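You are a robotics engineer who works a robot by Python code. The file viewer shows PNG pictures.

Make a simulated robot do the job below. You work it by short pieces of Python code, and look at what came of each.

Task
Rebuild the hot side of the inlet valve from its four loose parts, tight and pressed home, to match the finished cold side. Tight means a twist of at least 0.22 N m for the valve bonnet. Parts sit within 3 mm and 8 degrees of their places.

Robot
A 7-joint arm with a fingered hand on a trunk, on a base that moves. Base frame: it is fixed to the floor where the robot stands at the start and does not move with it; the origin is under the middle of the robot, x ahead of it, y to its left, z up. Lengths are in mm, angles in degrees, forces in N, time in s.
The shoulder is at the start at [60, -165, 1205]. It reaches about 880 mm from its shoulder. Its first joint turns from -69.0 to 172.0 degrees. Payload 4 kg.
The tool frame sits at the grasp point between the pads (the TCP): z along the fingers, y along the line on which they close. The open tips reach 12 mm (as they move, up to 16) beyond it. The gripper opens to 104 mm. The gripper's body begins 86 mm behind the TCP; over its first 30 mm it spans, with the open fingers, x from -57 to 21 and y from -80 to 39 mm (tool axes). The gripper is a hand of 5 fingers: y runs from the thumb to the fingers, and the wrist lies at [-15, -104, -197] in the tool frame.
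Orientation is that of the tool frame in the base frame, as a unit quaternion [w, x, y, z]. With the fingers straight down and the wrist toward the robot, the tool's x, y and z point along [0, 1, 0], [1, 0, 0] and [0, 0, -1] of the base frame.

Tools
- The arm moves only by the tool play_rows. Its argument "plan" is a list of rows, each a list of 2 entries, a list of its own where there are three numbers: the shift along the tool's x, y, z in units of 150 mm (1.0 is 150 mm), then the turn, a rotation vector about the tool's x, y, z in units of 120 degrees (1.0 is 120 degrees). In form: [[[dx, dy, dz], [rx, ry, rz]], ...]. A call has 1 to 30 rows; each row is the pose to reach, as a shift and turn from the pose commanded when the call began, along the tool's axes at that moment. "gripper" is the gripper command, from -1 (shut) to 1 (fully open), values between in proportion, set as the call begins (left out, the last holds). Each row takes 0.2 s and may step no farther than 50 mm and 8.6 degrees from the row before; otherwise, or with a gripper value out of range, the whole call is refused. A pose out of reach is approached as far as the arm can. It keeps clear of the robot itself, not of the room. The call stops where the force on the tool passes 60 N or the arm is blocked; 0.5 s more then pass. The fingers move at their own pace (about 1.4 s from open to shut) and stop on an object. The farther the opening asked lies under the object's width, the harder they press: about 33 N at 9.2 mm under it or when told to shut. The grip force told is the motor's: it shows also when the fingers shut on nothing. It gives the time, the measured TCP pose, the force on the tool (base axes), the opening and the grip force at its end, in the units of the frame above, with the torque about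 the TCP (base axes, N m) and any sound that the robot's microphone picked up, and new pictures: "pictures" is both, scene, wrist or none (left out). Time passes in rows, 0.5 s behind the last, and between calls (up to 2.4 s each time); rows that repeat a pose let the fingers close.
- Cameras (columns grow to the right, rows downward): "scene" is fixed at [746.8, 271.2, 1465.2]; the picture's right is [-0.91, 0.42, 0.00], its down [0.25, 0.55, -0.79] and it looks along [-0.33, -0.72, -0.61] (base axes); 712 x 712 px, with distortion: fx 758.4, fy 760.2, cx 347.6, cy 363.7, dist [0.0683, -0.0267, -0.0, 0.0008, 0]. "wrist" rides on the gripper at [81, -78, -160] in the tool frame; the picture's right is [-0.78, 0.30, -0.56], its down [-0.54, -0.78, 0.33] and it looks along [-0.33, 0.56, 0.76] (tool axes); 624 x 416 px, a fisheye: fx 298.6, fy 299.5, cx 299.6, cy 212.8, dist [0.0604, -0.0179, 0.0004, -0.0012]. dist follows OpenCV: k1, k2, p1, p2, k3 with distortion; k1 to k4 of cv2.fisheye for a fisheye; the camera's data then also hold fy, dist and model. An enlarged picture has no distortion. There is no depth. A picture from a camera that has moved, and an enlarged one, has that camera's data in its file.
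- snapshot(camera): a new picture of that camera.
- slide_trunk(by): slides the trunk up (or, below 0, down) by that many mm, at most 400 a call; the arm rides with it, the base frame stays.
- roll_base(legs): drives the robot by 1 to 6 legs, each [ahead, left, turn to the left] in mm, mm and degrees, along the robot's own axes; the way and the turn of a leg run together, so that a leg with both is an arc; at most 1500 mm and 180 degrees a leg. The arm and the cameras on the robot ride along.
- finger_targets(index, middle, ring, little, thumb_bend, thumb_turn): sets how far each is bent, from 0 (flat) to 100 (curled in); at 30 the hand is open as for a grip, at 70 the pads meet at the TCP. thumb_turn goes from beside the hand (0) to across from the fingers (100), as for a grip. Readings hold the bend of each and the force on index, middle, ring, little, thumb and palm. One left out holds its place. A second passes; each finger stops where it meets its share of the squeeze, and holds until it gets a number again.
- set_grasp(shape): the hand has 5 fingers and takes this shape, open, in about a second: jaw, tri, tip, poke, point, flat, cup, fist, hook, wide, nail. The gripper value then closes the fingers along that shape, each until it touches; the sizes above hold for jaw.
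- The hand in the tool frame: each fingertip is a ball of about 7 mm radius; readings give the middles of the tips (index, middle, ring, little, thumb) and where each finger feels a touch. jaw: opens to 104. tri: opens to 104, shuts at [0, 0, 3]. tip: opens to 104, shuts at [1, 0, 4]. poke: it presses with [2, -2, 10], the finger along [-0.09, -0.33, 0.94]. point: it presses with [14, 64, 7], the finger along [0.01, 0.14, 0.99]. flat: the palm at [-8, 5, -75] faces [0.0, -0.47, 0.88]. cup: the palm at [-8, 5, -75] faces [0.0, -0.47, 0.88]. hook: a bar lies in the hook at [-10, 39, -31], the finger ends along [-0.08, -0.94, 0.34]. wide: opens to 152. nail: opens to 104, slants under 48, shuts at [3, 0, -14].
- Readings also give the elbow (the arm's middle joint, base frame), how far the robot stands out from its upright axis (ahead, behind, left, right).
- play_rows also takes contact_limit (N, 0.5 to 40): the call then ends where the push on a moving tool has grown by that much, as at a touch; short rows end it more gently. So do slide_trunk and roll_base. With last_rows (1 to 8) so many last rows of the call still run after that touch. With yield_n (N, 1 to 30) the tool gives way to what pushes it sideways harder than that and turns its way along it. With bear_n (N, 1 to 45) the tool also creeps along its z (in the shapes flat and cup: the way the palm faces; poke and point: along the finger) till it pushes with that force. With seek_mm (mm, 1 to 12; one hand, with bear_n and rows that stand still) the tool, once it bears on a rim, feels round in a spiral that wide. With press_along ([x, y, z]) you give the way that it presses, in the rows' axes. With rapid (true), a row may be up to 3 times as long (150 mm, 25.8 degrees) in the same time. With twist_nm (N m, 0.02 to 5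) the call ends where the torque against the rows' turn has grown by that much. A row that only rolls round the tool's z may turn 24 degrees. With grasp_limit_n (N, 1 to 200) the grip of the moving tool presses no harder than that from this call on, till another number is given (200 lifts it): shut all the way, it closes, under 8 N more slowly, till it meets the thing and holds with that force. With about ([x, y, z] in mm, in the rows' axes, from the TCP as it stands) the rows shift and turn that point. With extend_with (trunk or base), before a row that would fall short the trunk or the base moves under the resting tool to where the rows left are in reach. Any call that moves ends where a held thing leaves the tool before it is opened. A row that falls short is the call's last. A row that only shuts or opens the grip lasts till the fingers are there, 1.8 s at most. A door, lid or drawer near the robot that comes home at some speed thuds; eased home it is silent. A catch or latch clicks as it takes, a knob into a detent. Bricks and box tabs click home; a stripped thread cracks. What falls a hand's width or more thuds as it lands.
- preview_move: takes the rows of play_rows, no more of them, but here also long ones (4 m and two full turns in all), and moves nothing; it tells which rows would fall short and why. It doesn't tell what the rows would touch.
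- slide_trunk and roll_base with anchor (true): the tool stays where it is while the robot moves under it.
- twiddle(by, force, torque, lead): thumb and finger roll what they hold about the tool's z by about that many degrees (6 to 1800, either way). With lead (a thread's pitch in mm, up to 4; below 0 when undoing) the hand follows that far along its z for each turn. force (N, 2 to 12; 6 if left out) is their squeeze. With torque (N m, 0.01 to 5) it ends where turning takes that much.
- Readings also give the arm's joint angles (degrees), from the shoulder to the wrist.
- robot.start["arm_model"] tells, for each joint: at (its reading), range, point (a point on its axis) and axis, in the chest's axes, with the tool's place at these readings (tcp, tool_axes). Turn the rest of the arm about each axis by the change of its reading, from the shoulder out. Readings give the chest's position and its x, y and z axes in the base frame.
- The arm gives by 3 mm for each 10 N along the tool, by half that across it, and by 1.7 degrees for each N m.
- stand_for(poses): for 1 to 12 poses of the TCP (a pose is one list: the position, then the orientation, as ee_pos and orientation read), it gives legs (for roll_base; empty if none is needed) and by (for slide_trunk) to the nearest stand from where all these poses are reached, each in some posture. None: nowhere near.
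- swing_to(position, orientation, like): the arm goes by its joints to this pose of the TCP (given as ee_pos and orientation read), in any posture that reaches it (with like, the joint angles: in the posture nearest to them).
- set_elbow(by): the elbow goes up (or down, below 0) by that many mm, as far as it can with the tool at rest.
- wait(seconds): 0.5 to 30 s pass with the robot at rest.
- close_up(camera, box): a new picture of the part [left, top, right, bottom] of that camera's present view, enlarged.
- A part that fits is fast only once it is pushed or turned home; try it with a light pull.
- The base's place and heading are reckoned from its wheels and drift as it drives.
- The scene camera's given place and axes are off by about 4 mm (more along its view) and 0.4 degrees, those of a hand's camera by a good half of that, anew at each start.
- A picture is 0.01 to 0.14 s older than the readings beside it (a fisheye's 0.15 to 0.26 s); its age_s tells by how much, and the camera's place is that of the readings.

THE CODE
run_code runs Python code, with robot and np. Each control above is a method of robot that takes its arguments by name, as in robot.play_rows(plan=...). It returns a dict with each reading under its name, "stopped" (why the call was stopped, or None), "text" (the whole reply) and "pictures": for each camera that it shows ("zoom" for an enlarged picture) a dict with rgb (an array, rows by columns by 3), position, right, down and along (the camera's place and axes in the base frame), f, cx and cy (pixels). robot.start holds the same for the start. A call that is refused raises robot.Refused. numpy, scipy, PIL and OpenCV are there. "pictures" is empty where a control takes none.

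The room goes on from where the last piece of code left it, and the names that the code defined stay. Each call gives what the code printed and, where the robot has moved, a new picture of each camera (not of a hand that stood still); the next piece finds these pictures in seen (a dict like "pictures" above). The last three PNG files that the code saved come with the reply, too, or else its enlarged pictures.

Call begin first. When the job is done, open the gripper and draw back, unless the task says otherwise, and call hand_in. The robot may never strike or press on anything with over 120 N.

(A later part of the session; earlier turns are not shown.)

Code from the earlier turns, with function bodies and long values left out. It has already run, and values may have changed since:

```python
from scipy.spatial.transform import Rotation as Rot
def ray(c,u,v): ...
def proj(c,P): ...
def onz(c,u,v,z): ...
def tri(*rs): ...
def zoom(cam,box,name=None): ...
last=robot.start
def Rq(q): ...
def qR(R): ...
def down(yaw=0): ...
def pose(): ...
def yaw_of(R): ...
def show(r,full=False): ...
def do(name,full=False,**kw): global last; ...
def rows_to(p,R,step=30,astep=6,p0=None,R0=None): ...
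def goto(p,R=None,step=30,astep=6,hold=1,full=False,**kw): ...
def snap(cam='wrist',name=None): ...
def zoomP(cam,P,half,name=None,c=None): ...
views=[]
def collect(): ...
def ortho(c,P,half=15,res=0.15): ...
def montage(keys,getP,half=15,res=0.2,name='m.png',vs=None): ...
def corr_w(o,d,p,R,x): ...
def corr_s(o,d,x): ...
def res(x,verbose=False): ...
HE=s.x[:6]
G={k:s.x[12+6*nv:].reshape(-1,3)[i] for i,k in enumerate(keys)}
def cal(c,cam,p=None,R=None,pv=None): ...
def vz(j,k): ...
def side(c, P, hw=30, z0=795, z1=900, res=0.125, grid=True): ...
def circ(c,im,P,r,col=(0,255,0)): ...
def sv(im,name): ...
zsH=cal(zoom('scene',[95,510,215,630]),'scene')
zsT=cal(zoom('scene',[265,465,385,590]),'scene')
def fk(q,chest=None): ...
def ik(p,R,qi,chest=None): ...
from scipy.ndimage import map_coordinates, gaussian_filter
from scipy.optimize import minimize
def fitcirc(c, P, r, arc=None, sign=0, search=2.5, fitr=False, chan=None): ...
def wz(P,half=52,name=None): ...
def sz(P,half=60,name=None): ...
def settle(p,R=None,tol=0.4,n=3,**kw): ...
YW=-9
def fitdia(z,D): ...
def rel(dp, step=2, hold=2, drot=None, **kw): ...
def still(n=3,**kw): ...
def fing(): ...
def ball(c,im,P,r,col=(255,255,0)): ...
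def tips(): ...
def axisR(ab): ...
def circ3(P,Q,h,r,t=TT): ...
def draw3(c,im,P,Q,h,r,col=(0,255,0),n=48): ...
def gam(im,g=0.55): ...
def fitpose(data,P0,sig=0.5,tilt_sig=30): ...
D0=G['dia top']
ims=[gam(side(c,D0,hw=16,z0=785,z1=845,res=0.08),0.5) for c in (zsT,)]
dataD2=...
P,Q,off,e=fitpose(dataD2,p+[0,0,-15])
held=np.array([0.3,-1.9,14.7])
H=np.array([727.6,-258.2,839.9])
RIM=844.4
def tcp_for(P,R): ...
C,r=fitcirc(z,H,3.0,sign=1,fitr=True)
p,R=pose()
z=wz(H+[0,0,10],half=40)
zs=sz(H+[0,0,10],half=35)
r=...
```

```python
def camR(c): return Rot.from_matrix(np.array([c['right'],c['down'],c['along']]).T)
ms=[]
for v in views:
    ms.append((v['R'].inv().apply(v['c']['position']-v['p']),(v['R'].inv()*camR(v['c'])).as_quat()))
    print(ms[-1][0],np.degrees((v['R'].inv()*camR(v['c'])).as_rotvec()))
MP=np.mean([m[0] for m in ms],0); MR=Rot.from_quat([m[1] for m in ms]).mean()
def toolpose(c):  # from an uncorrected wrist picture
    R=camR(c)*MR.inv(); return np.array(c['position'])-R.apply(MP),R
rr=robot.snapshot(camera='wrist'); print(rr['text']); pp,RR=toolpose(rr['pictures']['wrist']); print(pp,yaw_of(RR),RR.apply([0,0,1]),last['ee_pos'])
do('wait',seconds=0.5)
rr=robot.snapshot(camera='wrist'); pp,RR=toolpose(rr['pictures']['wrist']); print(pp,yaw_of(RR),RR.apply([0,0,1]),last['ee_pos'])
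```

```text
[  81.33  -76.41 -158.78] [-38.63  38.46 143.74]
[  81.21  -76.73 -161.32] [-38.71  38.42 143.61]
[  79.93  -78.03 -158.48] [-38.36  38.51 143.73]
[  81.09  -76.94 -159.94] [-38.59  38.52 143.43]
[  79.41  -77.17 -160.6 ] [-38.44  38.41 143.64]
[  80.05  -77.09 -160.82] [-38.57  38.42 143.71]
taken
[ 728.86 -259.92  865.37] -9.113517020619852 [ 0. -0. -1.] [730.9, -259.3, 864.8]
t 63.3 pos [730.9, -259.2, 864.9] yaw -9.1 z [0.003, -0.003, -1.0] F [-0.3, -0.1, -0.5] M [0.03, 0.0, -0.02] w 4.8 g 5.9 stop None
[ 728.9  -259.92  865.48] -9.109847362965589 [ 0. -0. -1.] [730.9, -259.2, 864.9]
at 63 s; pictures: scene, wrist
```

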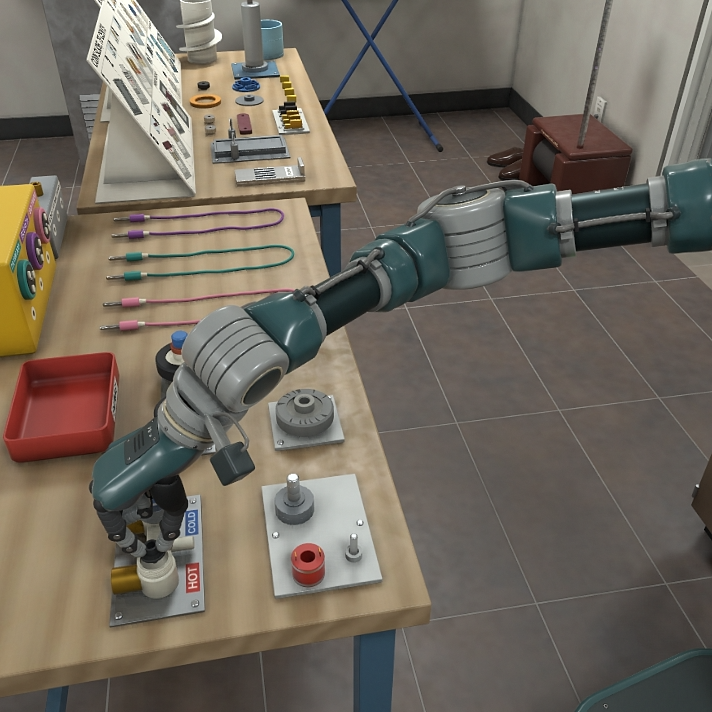

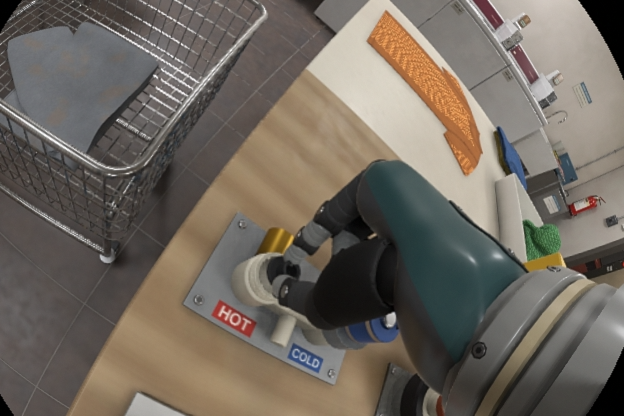

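```python
def edgefit(c,P,circles,Q=None,search=2.0,mask=None,log=True):
    """slide a set of coaxial circles (h,r,arc,sign) sideways in the view; return shifted centre (same height)"""
    Q=Q or axisR([0,0])
    g=c['rgb'].astype(float).mean(2); g=gaussian_filter(np.log(g+10),1.0)
    A=[];B=[];S=[]
    for h,r,arc,sg in circles:
        t=np.radians(np.arange(arc[0],arc[1],3.))
        A.append(circ3(np.zeros(3),Q,h,r+0.2,t));B.append(circ3(np.zeros(3),Q,h,r-0.2,t));S.append(np.full(len(t),sg))
    A=np.vstack(A);B=np.vstack(B);S=np.concatenate(S)
    def sc(x):
        C=np.array([P[0]+x[0],P[1]+x[1],P[2]])
        d=map_coordinates(g,proj(c,C+A).T[::-1],order=1,mode='nearest')-map_coordinates(g,proj(c,C+B).T[::-1],order=1,mode='nearest')
        d=np.where(S==0,np.abs(d),np.maximum(d*S,0))
        return -np.sqrt(d).mean()
    gs=np.arange(-search,search+.01,0.25)
    b=min(((sc([a,b]),a,b) for a in gs for b in gs)); x0=np.array(b[1:])
    o=minimize(sc,x0,method='Nelder-Mead',options={'initial_simplex':np.vstack([x0,x0+0.15*np.eye(2)]),'xatol':0.01})
    return np.array([P[0]+o.x[0],P[1]+o.x[1],P[2]])
# rim model from the near-overhead view 2
c=vz(2,'hot hole'); sv(ortho(c,[H[0],H[1],RIM],half=22,res=0.06),'a.png'); print(c['position']-H)
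sv(side(zsH,H,hw=22,z0=805,z1=868,res=0.07),'b.png')
```

```text
[-50.14  77.88 282.83]
at 63 s; pictures: a.png, b.png
```

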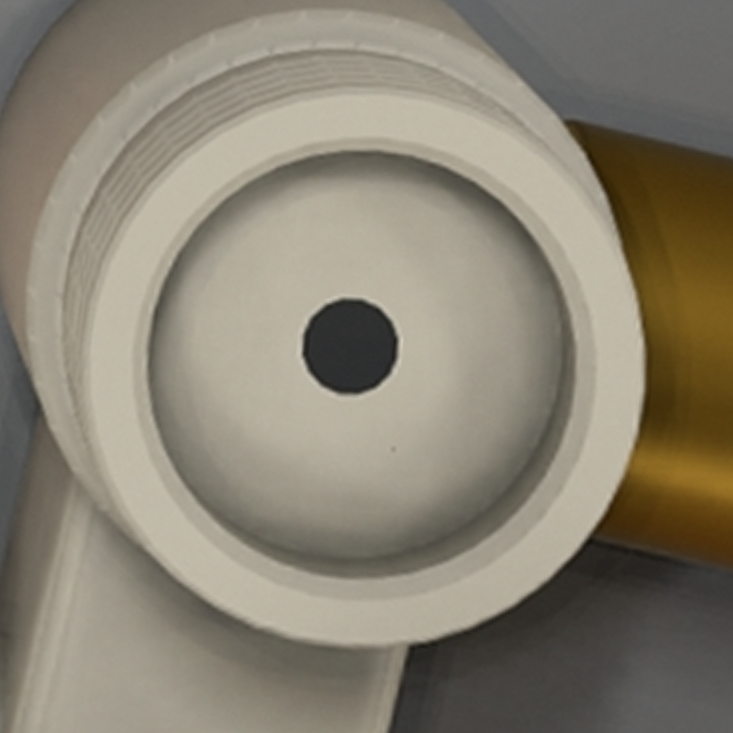

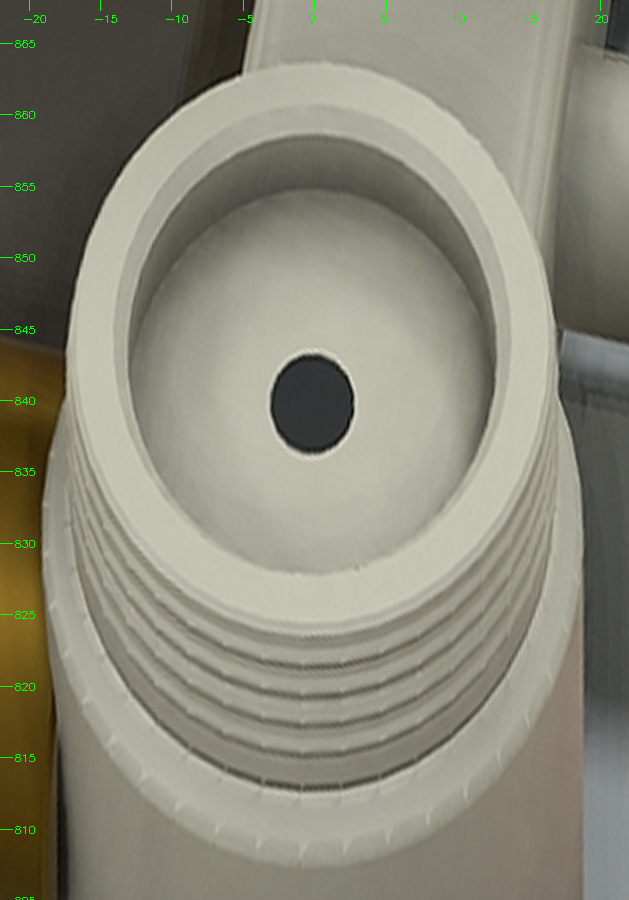

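```python
def rimshift(c,arc=(40,200)):
    C=edgefit(c,[H[0],H[1],0],[(843.3,12.85,arc,1),(832.6,16.6,(70,200),1)])
    return np.array([H[0]-C[0],H[1]-C[1],0])
def dia_meas(P0,show=True):
    z=wz(H+[0,0,10],half=40); zs=sz(H+[0,0,10],half=35)
    sh=rimshift(z); z['position']=z['position']+sh
    Pw=edgefit(z,P0,[(12.1,4.3,(0,360),1),(0.5,12.4,(50,170),1)],search=3)
    Ps=edgefit(zs,P0,[(12.1,4.3,(0,360),1),(0.5,12.4,(30,160),1)],search=3)
    rw=(z['position'],(Pw+[0,0,6]-z['position'])/np.linalg.norm(Pw+[0,0,6]-z['position']))
    rs=(zs['position'],(Ps+[0,0,6]-zs['position'])/np.linalg.norm(Ps+[0,0,6]-zs['position']))
    T,e=tri(rw,rs)
    print('rimshift',sh,'wrist',Pw-H,'scene',Ps-H,'tri',T-[0,0,6]-H,e)
    for c,n,P in ((z,'b.png',Pw),(zs,'c.png',Ps)):
        im=gam(c['rgb'],0.8)
        for h,r in ((12.1,4.3),(0.5,12.4)): draw3(c,im,P,axisR([0,0]),h,r)
        for h,r in ((843.3,12.85),(832.6,16.6)): circ(c,im,[H[0],H[1],h],r,(255,0,0))
        sv(im,n)
    return T-[0,0,6]
p,R=pose()
Pd=dia_meas(p+R.apply(held))
```

```text
rimshift [-0.07  0.92  0.  ] wrist [ 0.86 -0.95 10.29] scene [ 0.44 -1.57 10.29] tri [ 0.43 -0.32 11.62] [0.09372373661792298, 0.09372373661807146]
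at 63 s; pictures: b.png, c.png
```

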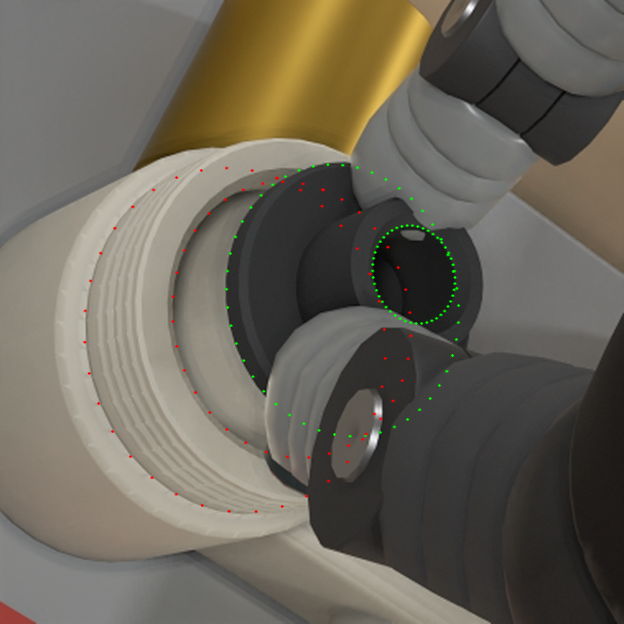

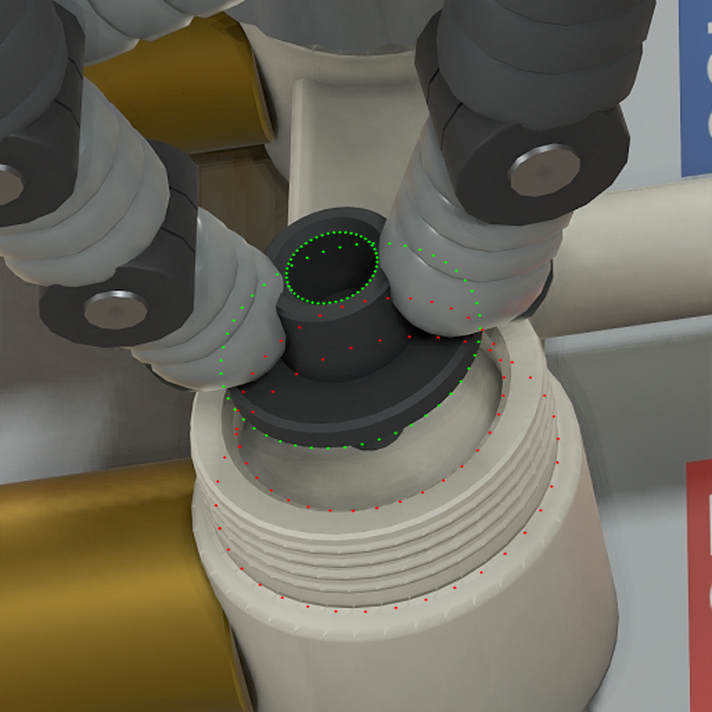

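```python
rel([-0.4,0.3,-6],step=1.5,contact_limit=2); fing()
Pd=dia_meas(Pd+[-0.4,0.3,-6])
```

```text
t 64.9 pos [729.3, -259.6, 860.3] yaw -9.1 z [0.003, -0.003, -1.0] F [-0.8, 0.2, -0.1] M [-0.03, -0.01, 0.02] w 4.8 g 6.2 stop None
tips [0.5, 9.7, 4.6] [0.6, -13.0, 3.5] ff [6.7, 0.1, 0.0, 0.0, 6.5, 0.0] touch [[1.1, 5.9, 4.9], None, None, None, [0.4, -8.3, 4.0]] meanF [0.11, -0.28, -0.54] None
rimshift [ 1.   -0.65  0.  ] wrist [-0.5   0.26  5.62] scene [-0.26  0.52  5.62] tri [-0.27 -0.08  4.95] [0.027427362847071233, 0.02742736284702843]
at 65 s; pictures: scene, wrist, b.png, c.png
```

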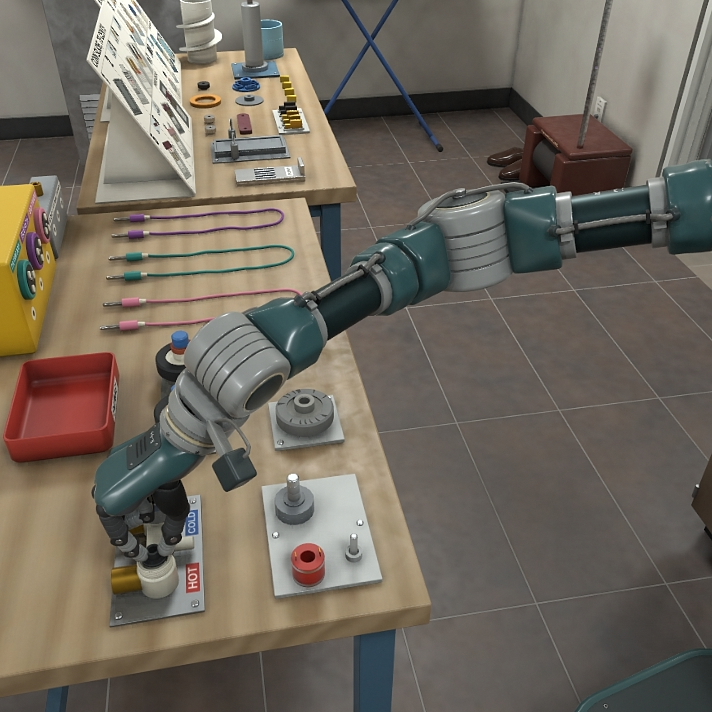

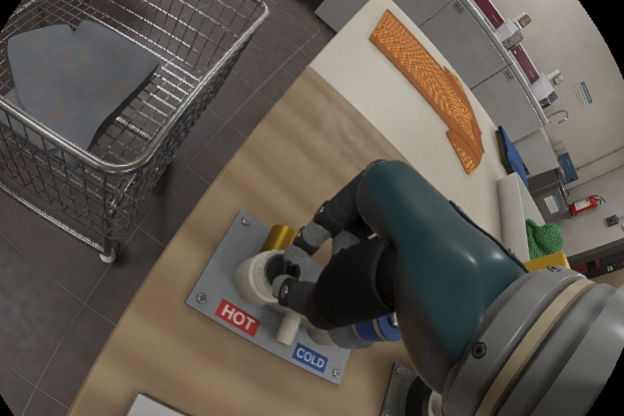

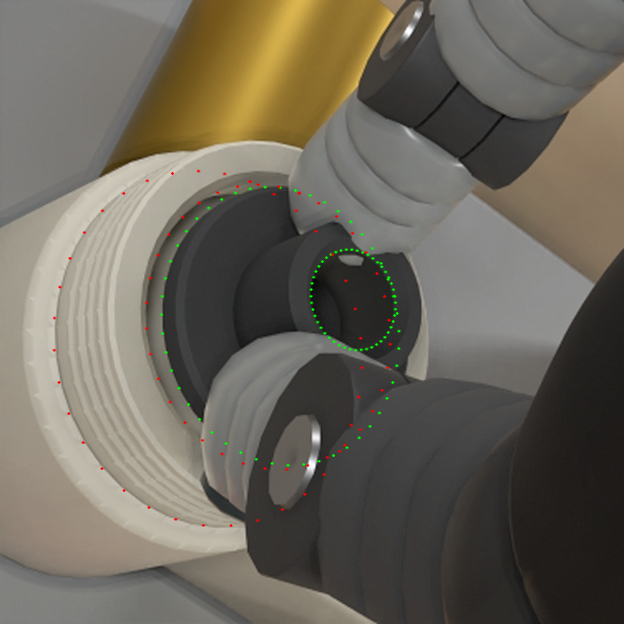

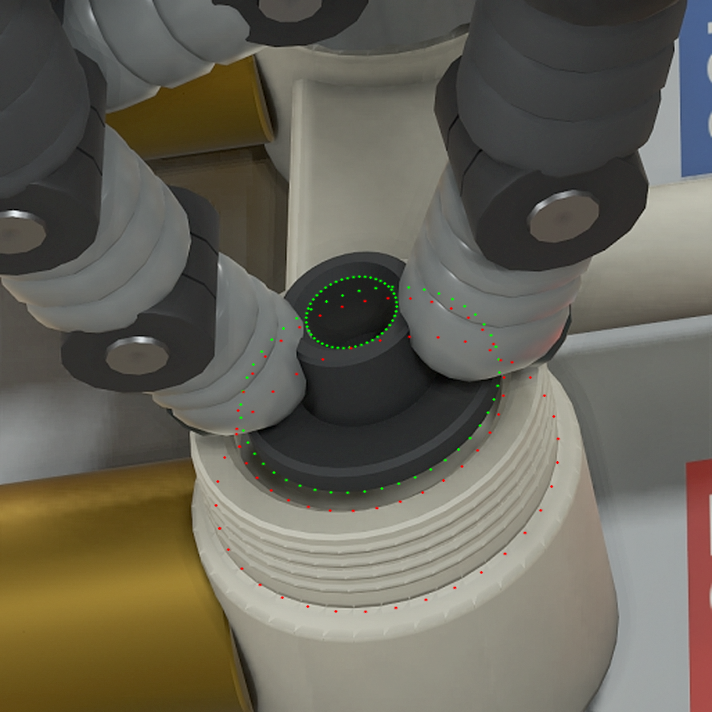

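```python
rel([0.2,0,-6],step=0.7,contact_limit=2.5); fing()
Pd=dia_meas(Pd+[0.2,0,-3])
```

```text
t 67.0 pos [728.7, -260.8, 856.3] yaw -9.1 z [0.003, -0.003, -1.0] F [-0.5, 0.3, 0.8] M [0.0, 0.04, -0.01] w 4.8 g 6.3 stop stopped in row 8: the force on the tool changed by as much as was asked; the commanded pose now lies on the row's line, as far along as the tool got
tips [0.5, 9.7, 4.6] [0.6, -13.7, 3.4] ff [8.1, 0.0, 0.1, 0.0, 7.3, 0.0] touch [[0.7, 6.9, 6.7], None, None, None, [0.6, -7.4, 4.2]] meanF None None
rimshift [0.91 0.23 0.  ] wrist [ 0.45 -0.85  1.95] scene [-0.06 -1.18  1.95] tri [-0.01 -0.17  3.16] [0.019727700944077192, 0.019727700944115873]
at 67 s; pictures: scene, wrist, b.png, c.png
```

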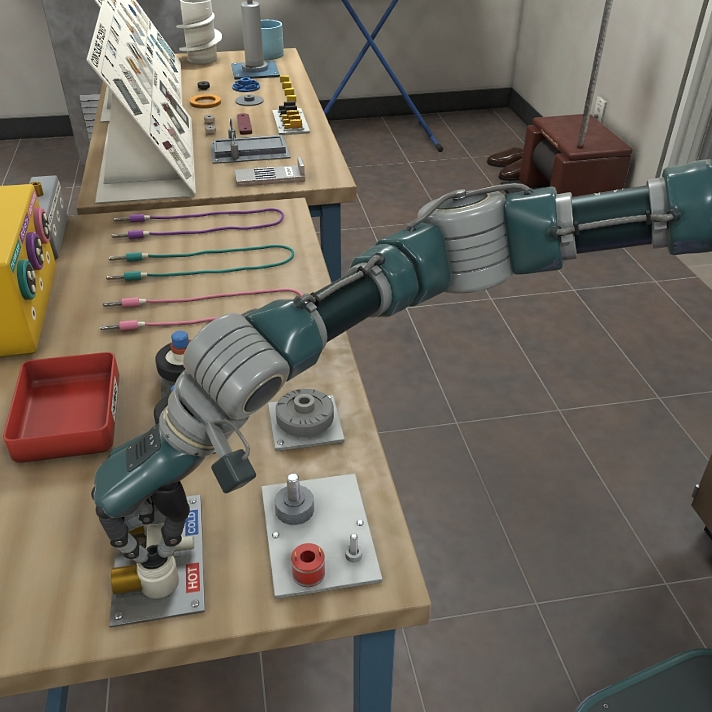

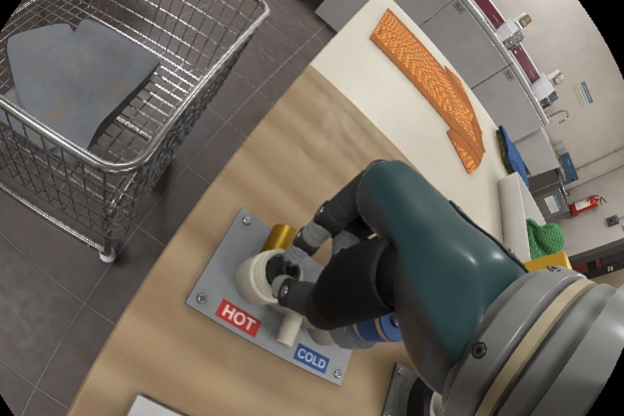

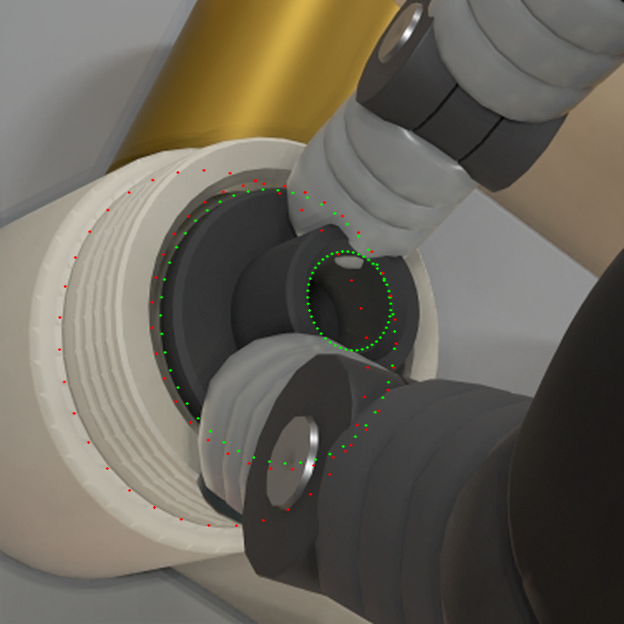

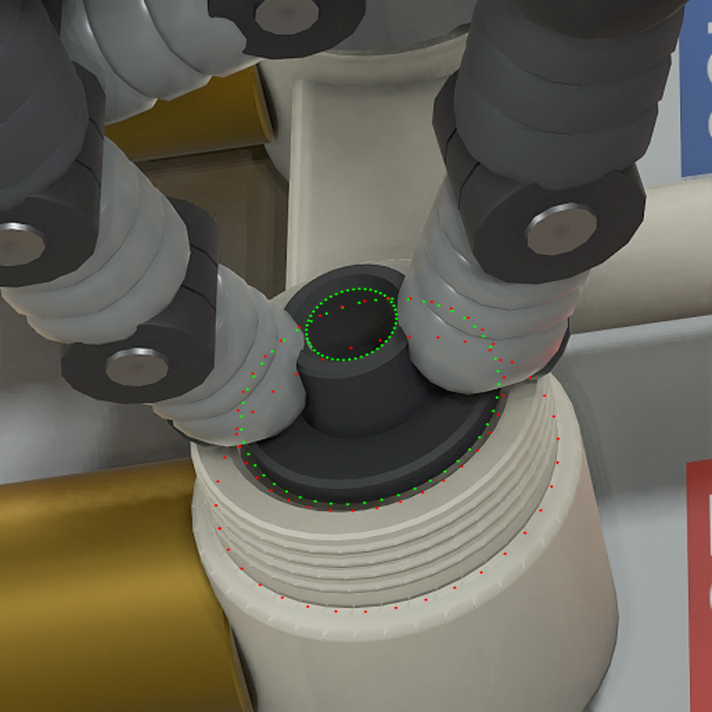

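```python
still(5,gripper=-0.62); fing()
rel([0,0,25],step=5); fing()
Pd=dia_meas(np.array([H[0],H[1],840.0]))
```

```text
t 69.1 pos [728.7, -259.8, 856.6] yaw -9.1 z [0.003, -0.003, -1.0] F [-0.5, -0.3, -0.7] M [0.0, -0.02, 0.0] w 18.1 g 0.0 stop None
tips [-0.3, 16.8, 4.3] [0.3, -18.2, 2.8] ff [0.1, 0.0, 0.0, 0.1, 0.0, 0.0] touch None meanF [-0.09, -0.16, 0.29] None
t 70.6 pos [728.4, -259.6, 881.0] yaw -9.1 z [0.003, -0.003, -1.0] F [0.1, -0.1, 0.3] M [0.0, -0.04, -0.03] w 18.2 g 0.0 stop None
tips [-0.3, 16.8, 4.3] [0.3, -18.2, 2.8] ff [0.1, 0.0, 0.1, 0.1, 0.0, 0.0] touch None meanF [0.1, -0.03, 0.16] None
rimshift [0.07 1.55 0.  ] wrist [-0.44  0.25  0.1 ] scene [-0.01  0.31  0.1 ] tri [-0.11 -0.19 -0.63] [0.11999185326189897, 0.11999185326207491]
at 71 s; pictures: scene, wrist, b.png, c.png
```

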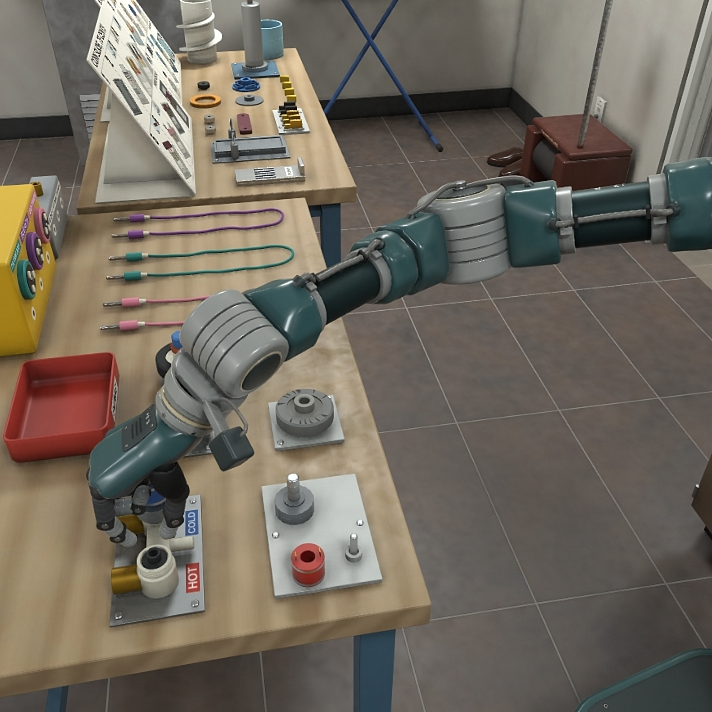

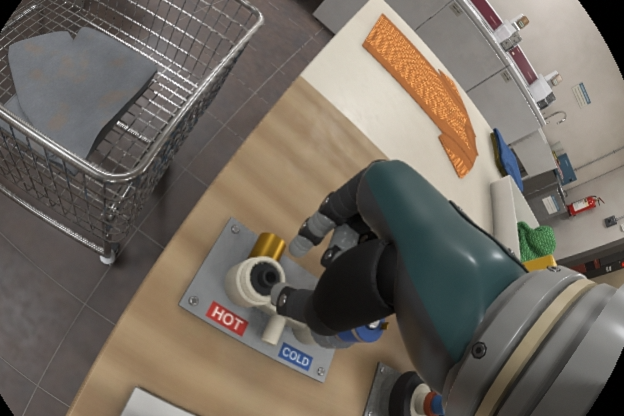

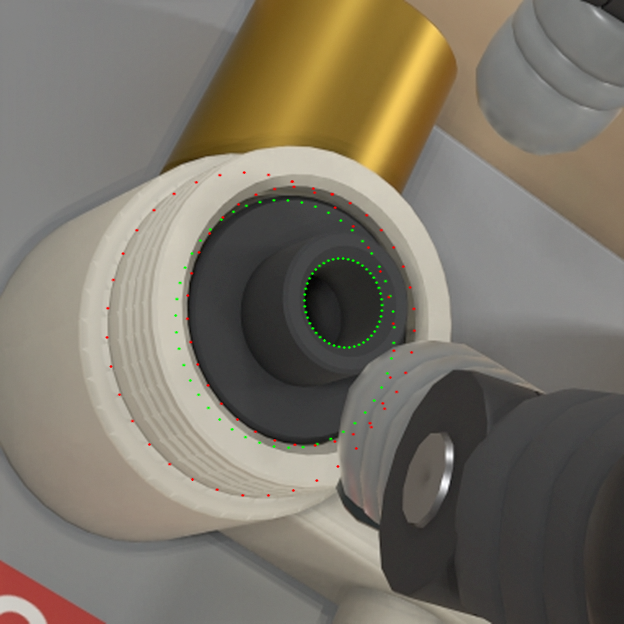

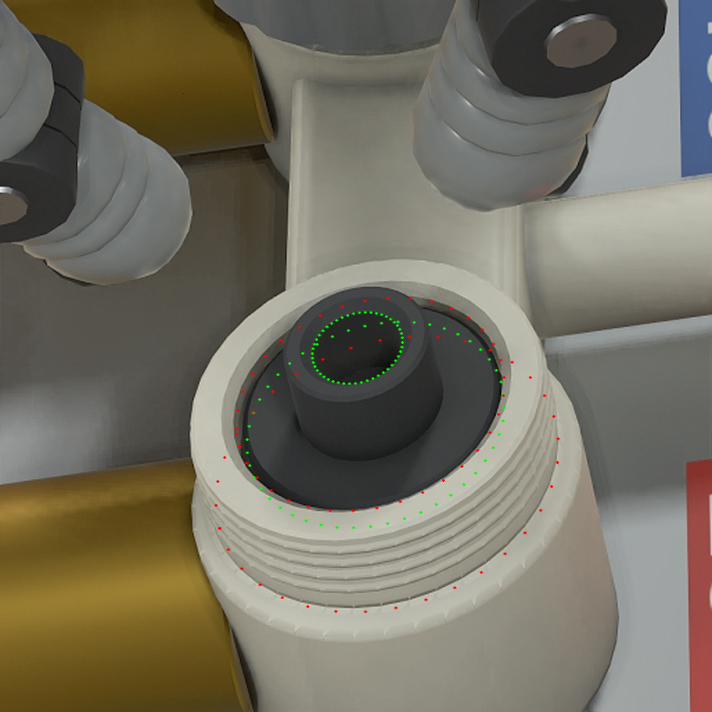

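```python
goto([728,-259,925],down(YW),step=15)
PL=G['plunger top'].copy()
goto([PL[0],PL[1],915],down(-30),step=25,hold=3)
zsT2=cal(zoom('scene',[265,465,385,590],'a.png'),'scene')
z=wz(PL+[10,-10,-10],half=70,name='b.png')
print('wrist plunger',edgefit(z,PL,[(0,2.6,(0,360),0)],search=3),'scene',edgefit(zsT2,PL,[(0,2.6,(0,360),-1)],search=3))
print('scene coil',edgefit(zsT2,G['coil top'],[(-0.3,7.3,(0,360),1)],search=3))
```

```text
t 71.6 pos [727.6, -257.5, 926.6] yaw -8.6 z [0.003, -0.0, -1.0] F [0.1, 0.7, -0.4] M [-0.02, 0.03, -0.05] w 18.2 g 0.0 stop None
t 74.1 pos [533.7, -206.5, 914.9] yaw -30.3 z [-0.004, 0.007, -1.0] F [0.7, 0.2, -0.7] M [0.03, 0.02, 0.0] w 18.2 g 0.1 stop None
wrist plunger [ 532.55 -205.66  838.64] scene [ 533.09 -206.43  838.64]
scene coil [ 585.24 -204.52  834.53]
at 74 s; pictures: scene, wrist, a.png, b.png
```

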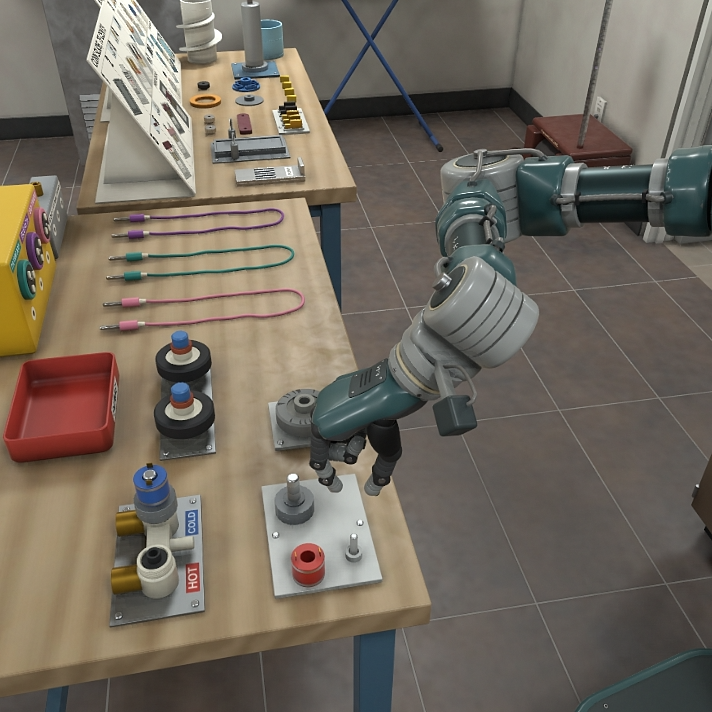

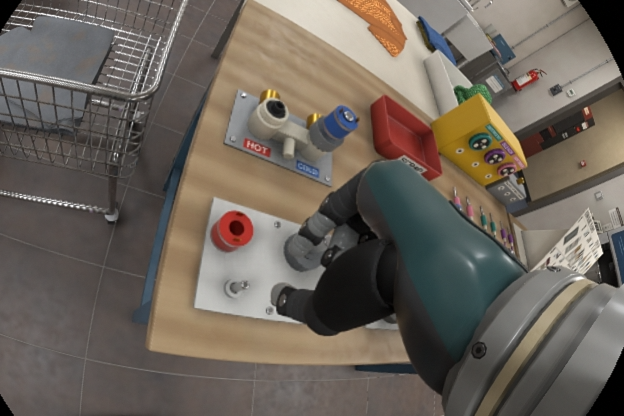

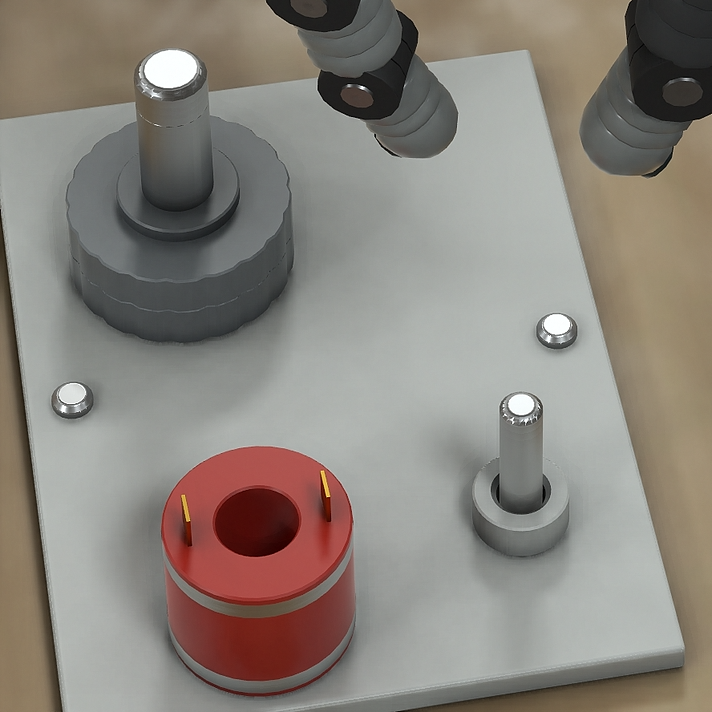

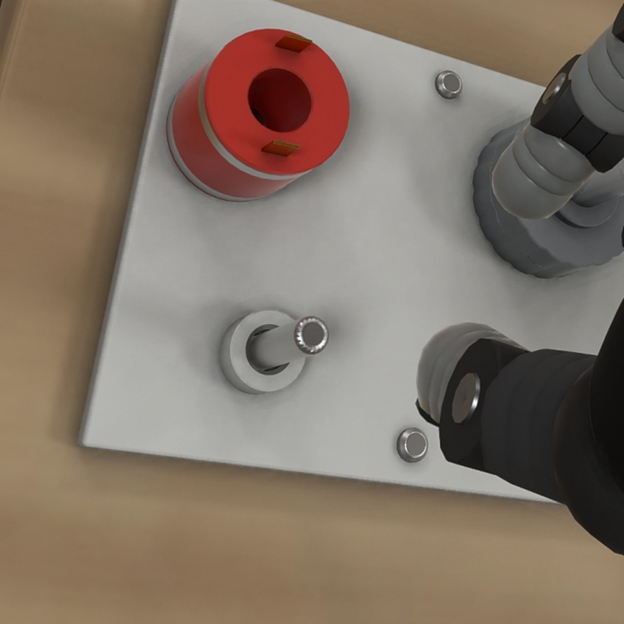

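```python
MPc=np.array([80.8,-77.6,-160.0])+HE[:3]; MRc=Rot.from_rotvec(np.radians(HE[3:]))*MR
def wzt(P,half=45,name=None):
    """hand picture, posed from the tool reading and the fixed mount (so that tool-relative measures carry no reading noise)"""
    c=dict(zoomP('wrist',P,half,name)); p,R=pose(); full=snap('wrist')
    Rz=camR(full).inv()*camR(c)
    M=(R*MRc*Rz).as_matrix(); c['position']=p+R.apply(MPc); c['right'],c['down'],c['along']=M[:,0],M[:,1],M[:,2]
    return c
def intool(P): p,R=pose(); return R.inv().apply(np.array(P)-p)
goto([PL[0],PL[1],875],down(-30),step=12,hold=2)
goto([PL[0],PL[1],852],down(-30),step=4,hold=3,contact_limit=2); fing()
z=wzt(PL); C=edgefit(z,PL,[(0,2.6,(0,360),0)],search=3); print(C,intool(C))
im=z['rgb'].copy(); circ(z,im,C,2.6); sv(im,'a.png'); zs=sz(PL,half=45,name='b.png')
```

```text
t 75.4 pos [533.1, -207.0, 874.4] yaw -30.4 z [0.0, -0.004, -1.0] F [-0.6, -0.1, 0.0] M [-0.03, 0.0, 0.05] w 18.2 g 0.1 stop None
t 77.4 pos [532.9, -206.8, 852.3] yaw -29.8 z [-0.001, -0.003, -1.0] F [-0.8, -1.0, 0.3] M [0.0, 0.0, 0.0] w 18.2 g 0.1 stop None
tips [-0.3, 16.8, 4.3] [0.3, -18.2, 2.8] ff [0.0, 0.0, 0.0, 0.1, 0.1, 0.1] touch None meanF [-0.1, 0.16, -0.14] None
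[ 533.19 -206.34  838.64] [ 0.58  0.01 13.66]
at 77 s; pictures: scene, wrist, a.png, b.png
```

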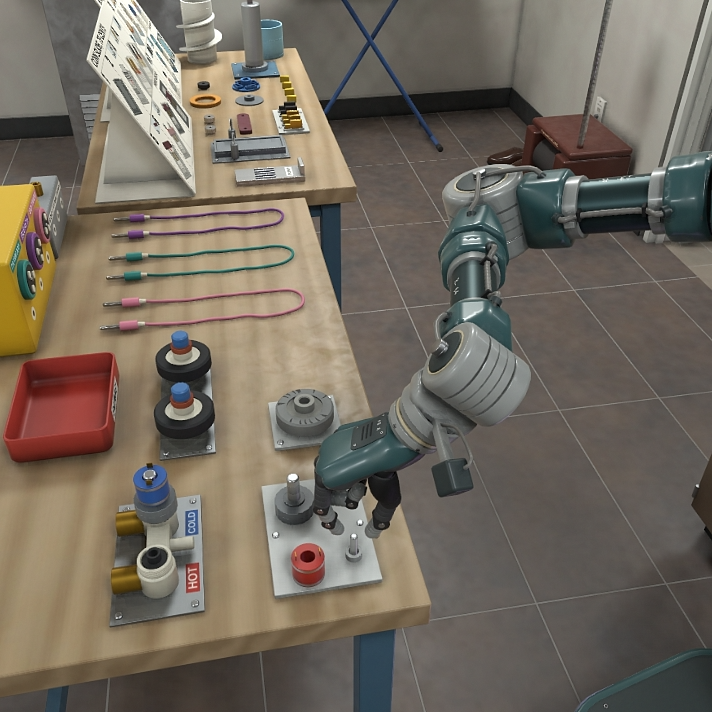

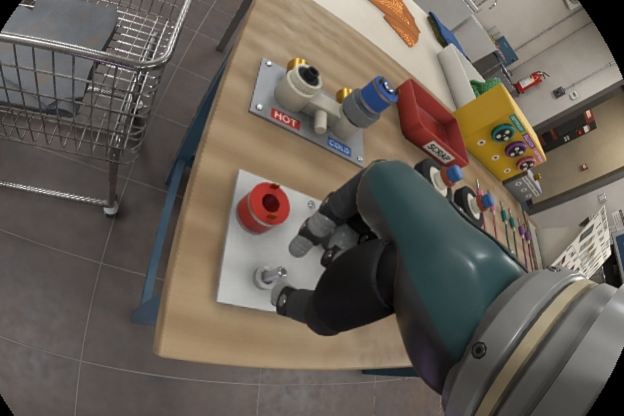

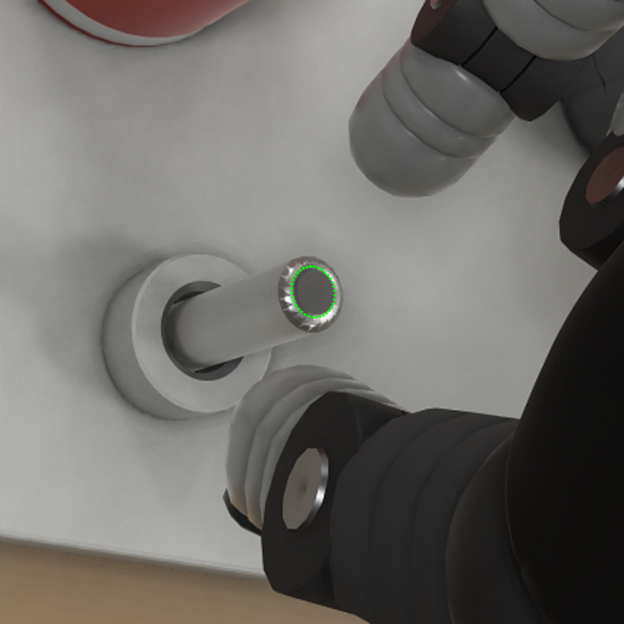

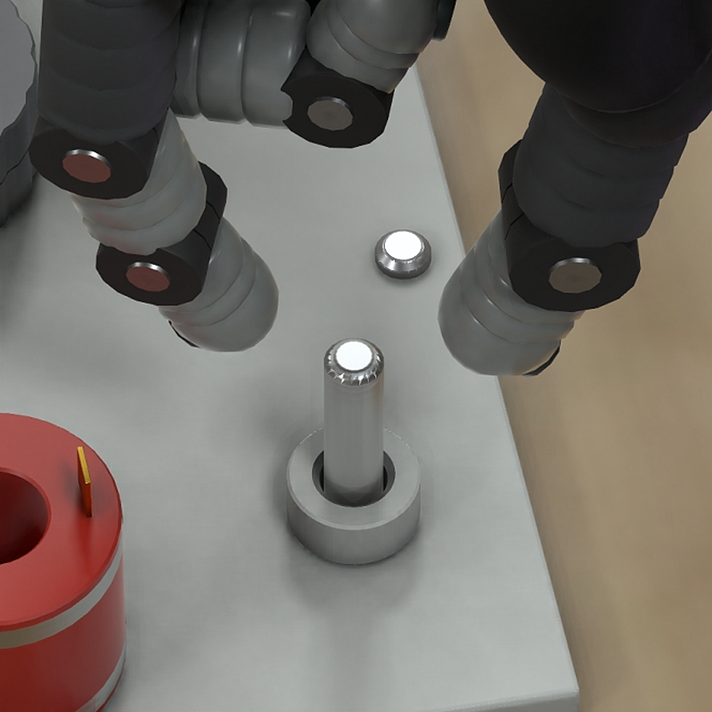

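```python
p,R=pose()
rel(R.apply([-0.1,0.7,0])+[0,0,-17.5],step=3,hold=3,contact_limit=2); fing()
z=wzt(PL); C=edgefit(z,PL,[(0,2.6,(0,360),0)],search=3); print(C,intool(C))
still(8,gripper=-1,grasp_limit_n=6); fing()
z=wzt(PL,name='a.png'); zs=sz(PL,half=45,name='b.png')
```

```text
t 79.4 pos [533.7, -206.2, 834.6] yaw -29.8 z [-0.001, -0.003, -1.0] F [0.4, 0.6, 0.2] M [0.04, 0.01, -0.02] w 18.2 g 0.1 stop None
tips [-0.3, 16.8, 4.3] [0.3, -18.2, 2.8] ff [0.0, 0.0, 0.1, 0.1, 0.0, 0.0] touch None meanF [0.22, 0.13, -0.03] None
[ 533.05 -205.05  838.64] [ 0.67 -1.14 -4.04]
t 81.8 pos [533.7, -206.3, 834.6] yaw -29.8 z [-0.001, -0.003, -1.0] F [0.0, 0.9, 0.8] M [0.02, 0.0, 0.01] w 0.2 g 5.3 stop None
tips [0.4, 8.4, 5.0] [-0.6, -9.2, 2.5] ff [7.4, 0.0, 0.0, 0.0, 7.1, 0.0] touch [[0.5, 2.9, 5.3], None, None, None, [-0.3, -4.2, 4.3]] meanF [0.0, 0.07, 0.1] None
at 82 s; pictures: scene, wrist, a.png, b.png
```

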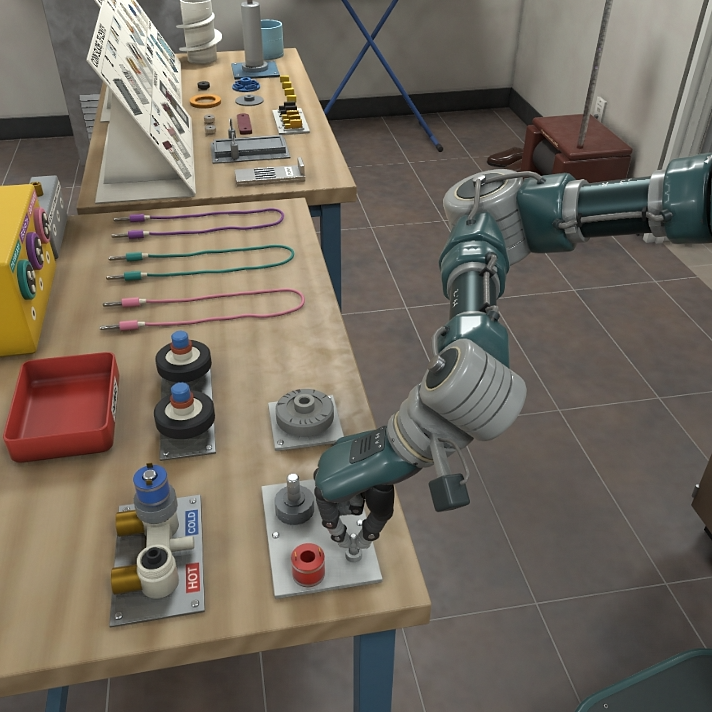

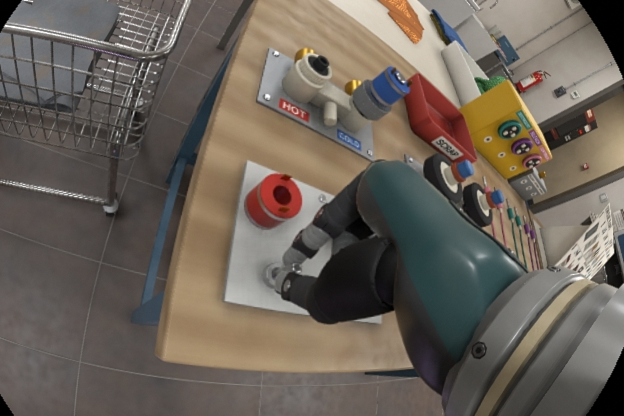

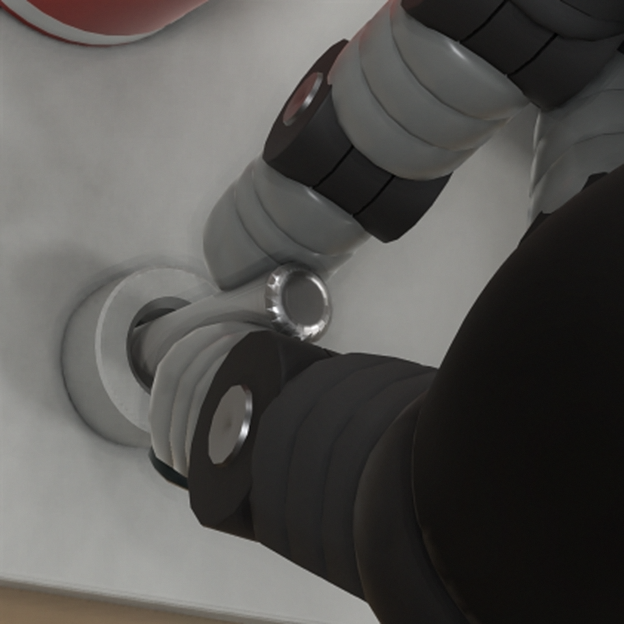

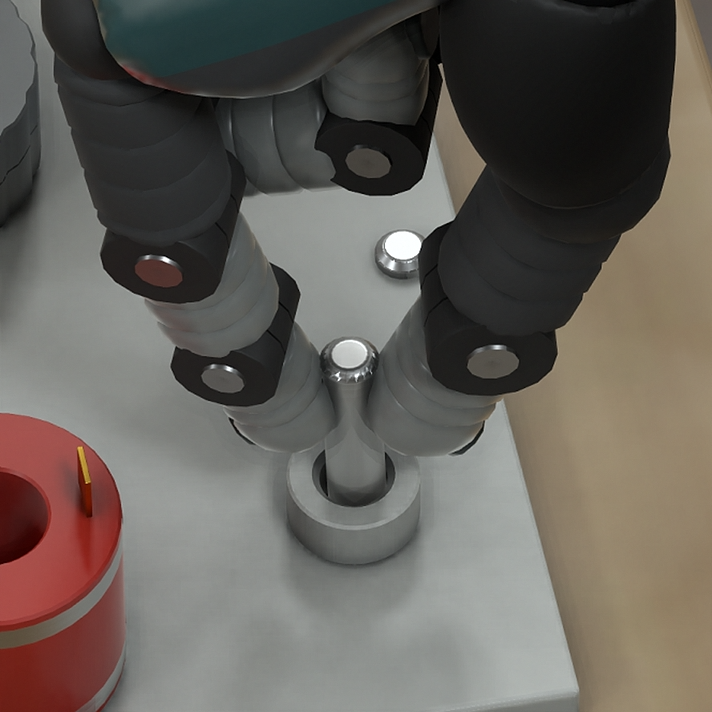

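```python
rel([0,0,14],step=2,hold=1); fing()
rel([0,0,30],step=6,hold=3); fing()
p,R=pose()
z=wzt(p+[0,0,-12],half=35,name='a.png'); zs=sz(p+[0,0,-12],half=35,name='b.png')
```

```text
t 83.5 pos [533.5, -206.8, 848.0] yaw -29.8 z [-0.001, -0.003, -1.0] F [0.2, -0.9, 0.3] M [0.0, 0.01, 0.04] w 0.2 g 5.7 stop None
tips [0.4, 8.4, 5.0] [-0.6, -9.2, 2.5] ff [7.3, 0.0, 0.1, 0.0, 7.2, 0.1] touch [[0.8, 3.4, 4.1], None, None, None, [-0.6, -4.2, 3.1]] meanF None None
t 85.2 pos [534.4, -207.6, 877.9] yaw -29.8 z [-0.001, -0.003, -1.0] F [0.4, -0.1, 0.5] M [0.02, 0.0, 0.03] w 0.2 g 5.9 stop None
tips [0.4, 8.4, 5.0] [-0.6, -9.2, 2.5] ff [7.3, 0.0, 0.1, 0.1, 7.2, 0.1] touch [[1.1, 2.9, 4.1], None, None, None, [0.2, -3.5, 4.3]] meanF [-0.12, 0.07, -0.16] None
at 85 s; pictures: scene, wrist, a.png, b.png
```

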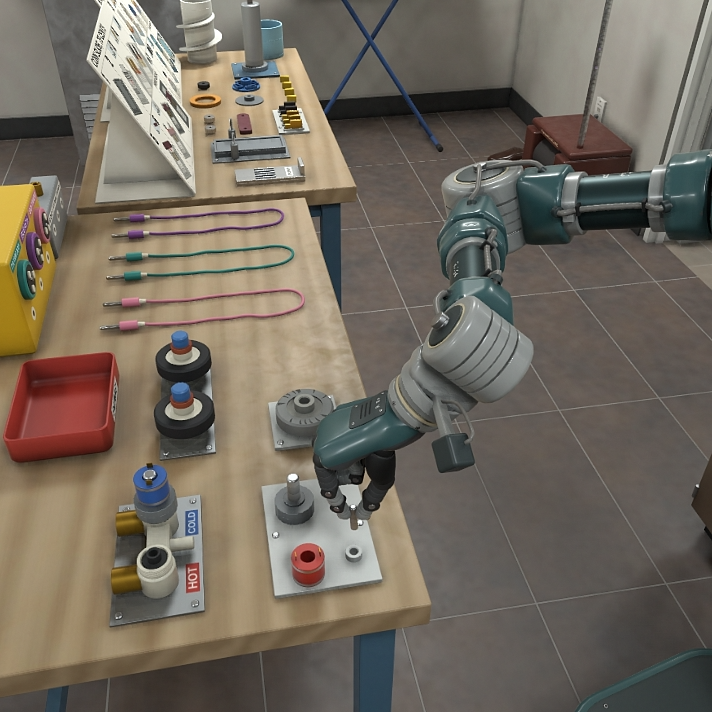

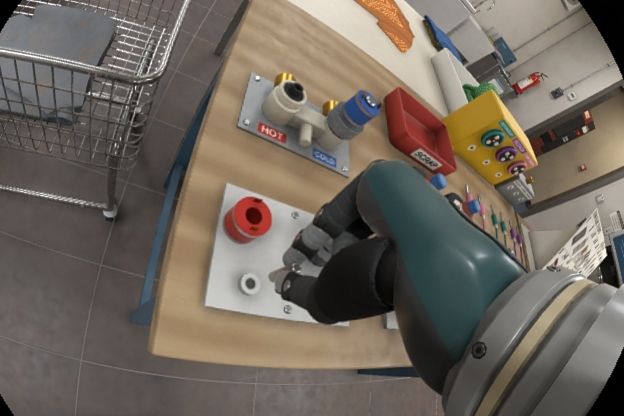

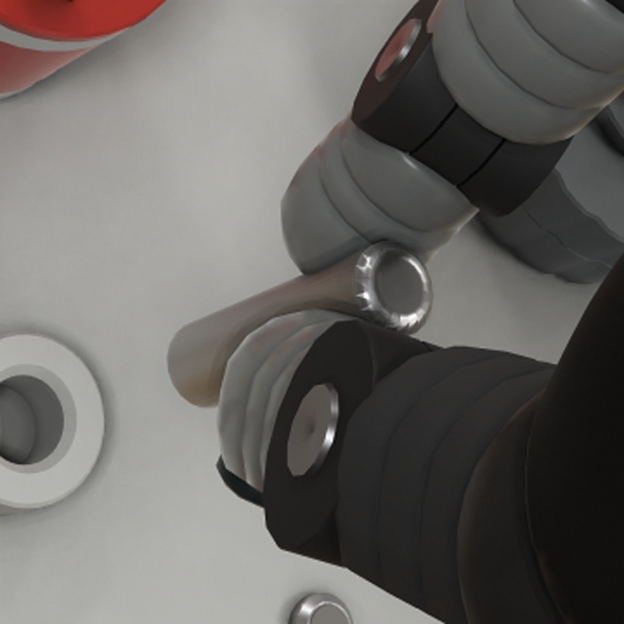

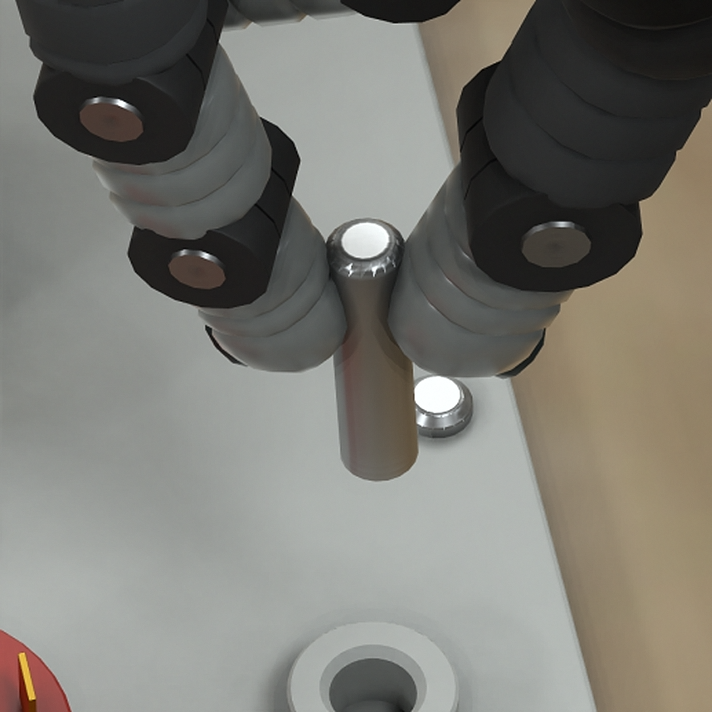

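```python
dataP=[(z,32,2.5,[(376,280),(397,257),(423,287),(402,313)]),(z,1.3,4,[(167,360),(173,338),(185,326),(172,385),(185,400),(205,407)]),
       (zs,32,2.5,[(341,241),(365,222),(390,241),(365,259)]),(zs,1.3,4,[(341,455),(350,473),(378,481),(405,475),(417,455)])]
P,Q,off,e=fitpose(dataP,p+[0,0,-28],sig=1.0);print(e.round(1),off)
axT=R.inv().apply(Q.apply([0,0,1])); held=R.inv().apply(P-p)
print('bottom in tool',held,'top',held+32*axT,'axis base',Q.apply([0,0,1]),'axis tool',axT,np.degrees(Q.as_rotvec()))
for c,n,o in ((z,'a.png',0),(zs,'b.png',off)):
    im=gam(c['rgb'],0.8)
    for h,r in ((32,2.5),(30.7,4),(1.3,4)): draw3(c,im,P+o,Q,h,r,n=24)
    sv(im,n)
```

```text
[-1.  -1.2 -1.6 -3.3 -0.2 -0.9 -1.5  1.2  0.7 -0.8 -1.9  0.4  0.4 -1.1 -0.   1.3 -0.2  1.1 -2.  -0.7 -0.   0.6  0.1  0.1] [-0.72 -0.02  0.58]
bottom in tool [ 0.4  -1.89 28.61] top [-0.14 -0.07 -3.34] axis base [ 0.04 -0.04  1.  ] axis tool [-0.02  0.06 -1.  ] [2.3  2.38 0.  ]
at 85 s; pictures: a.png, b.png
```

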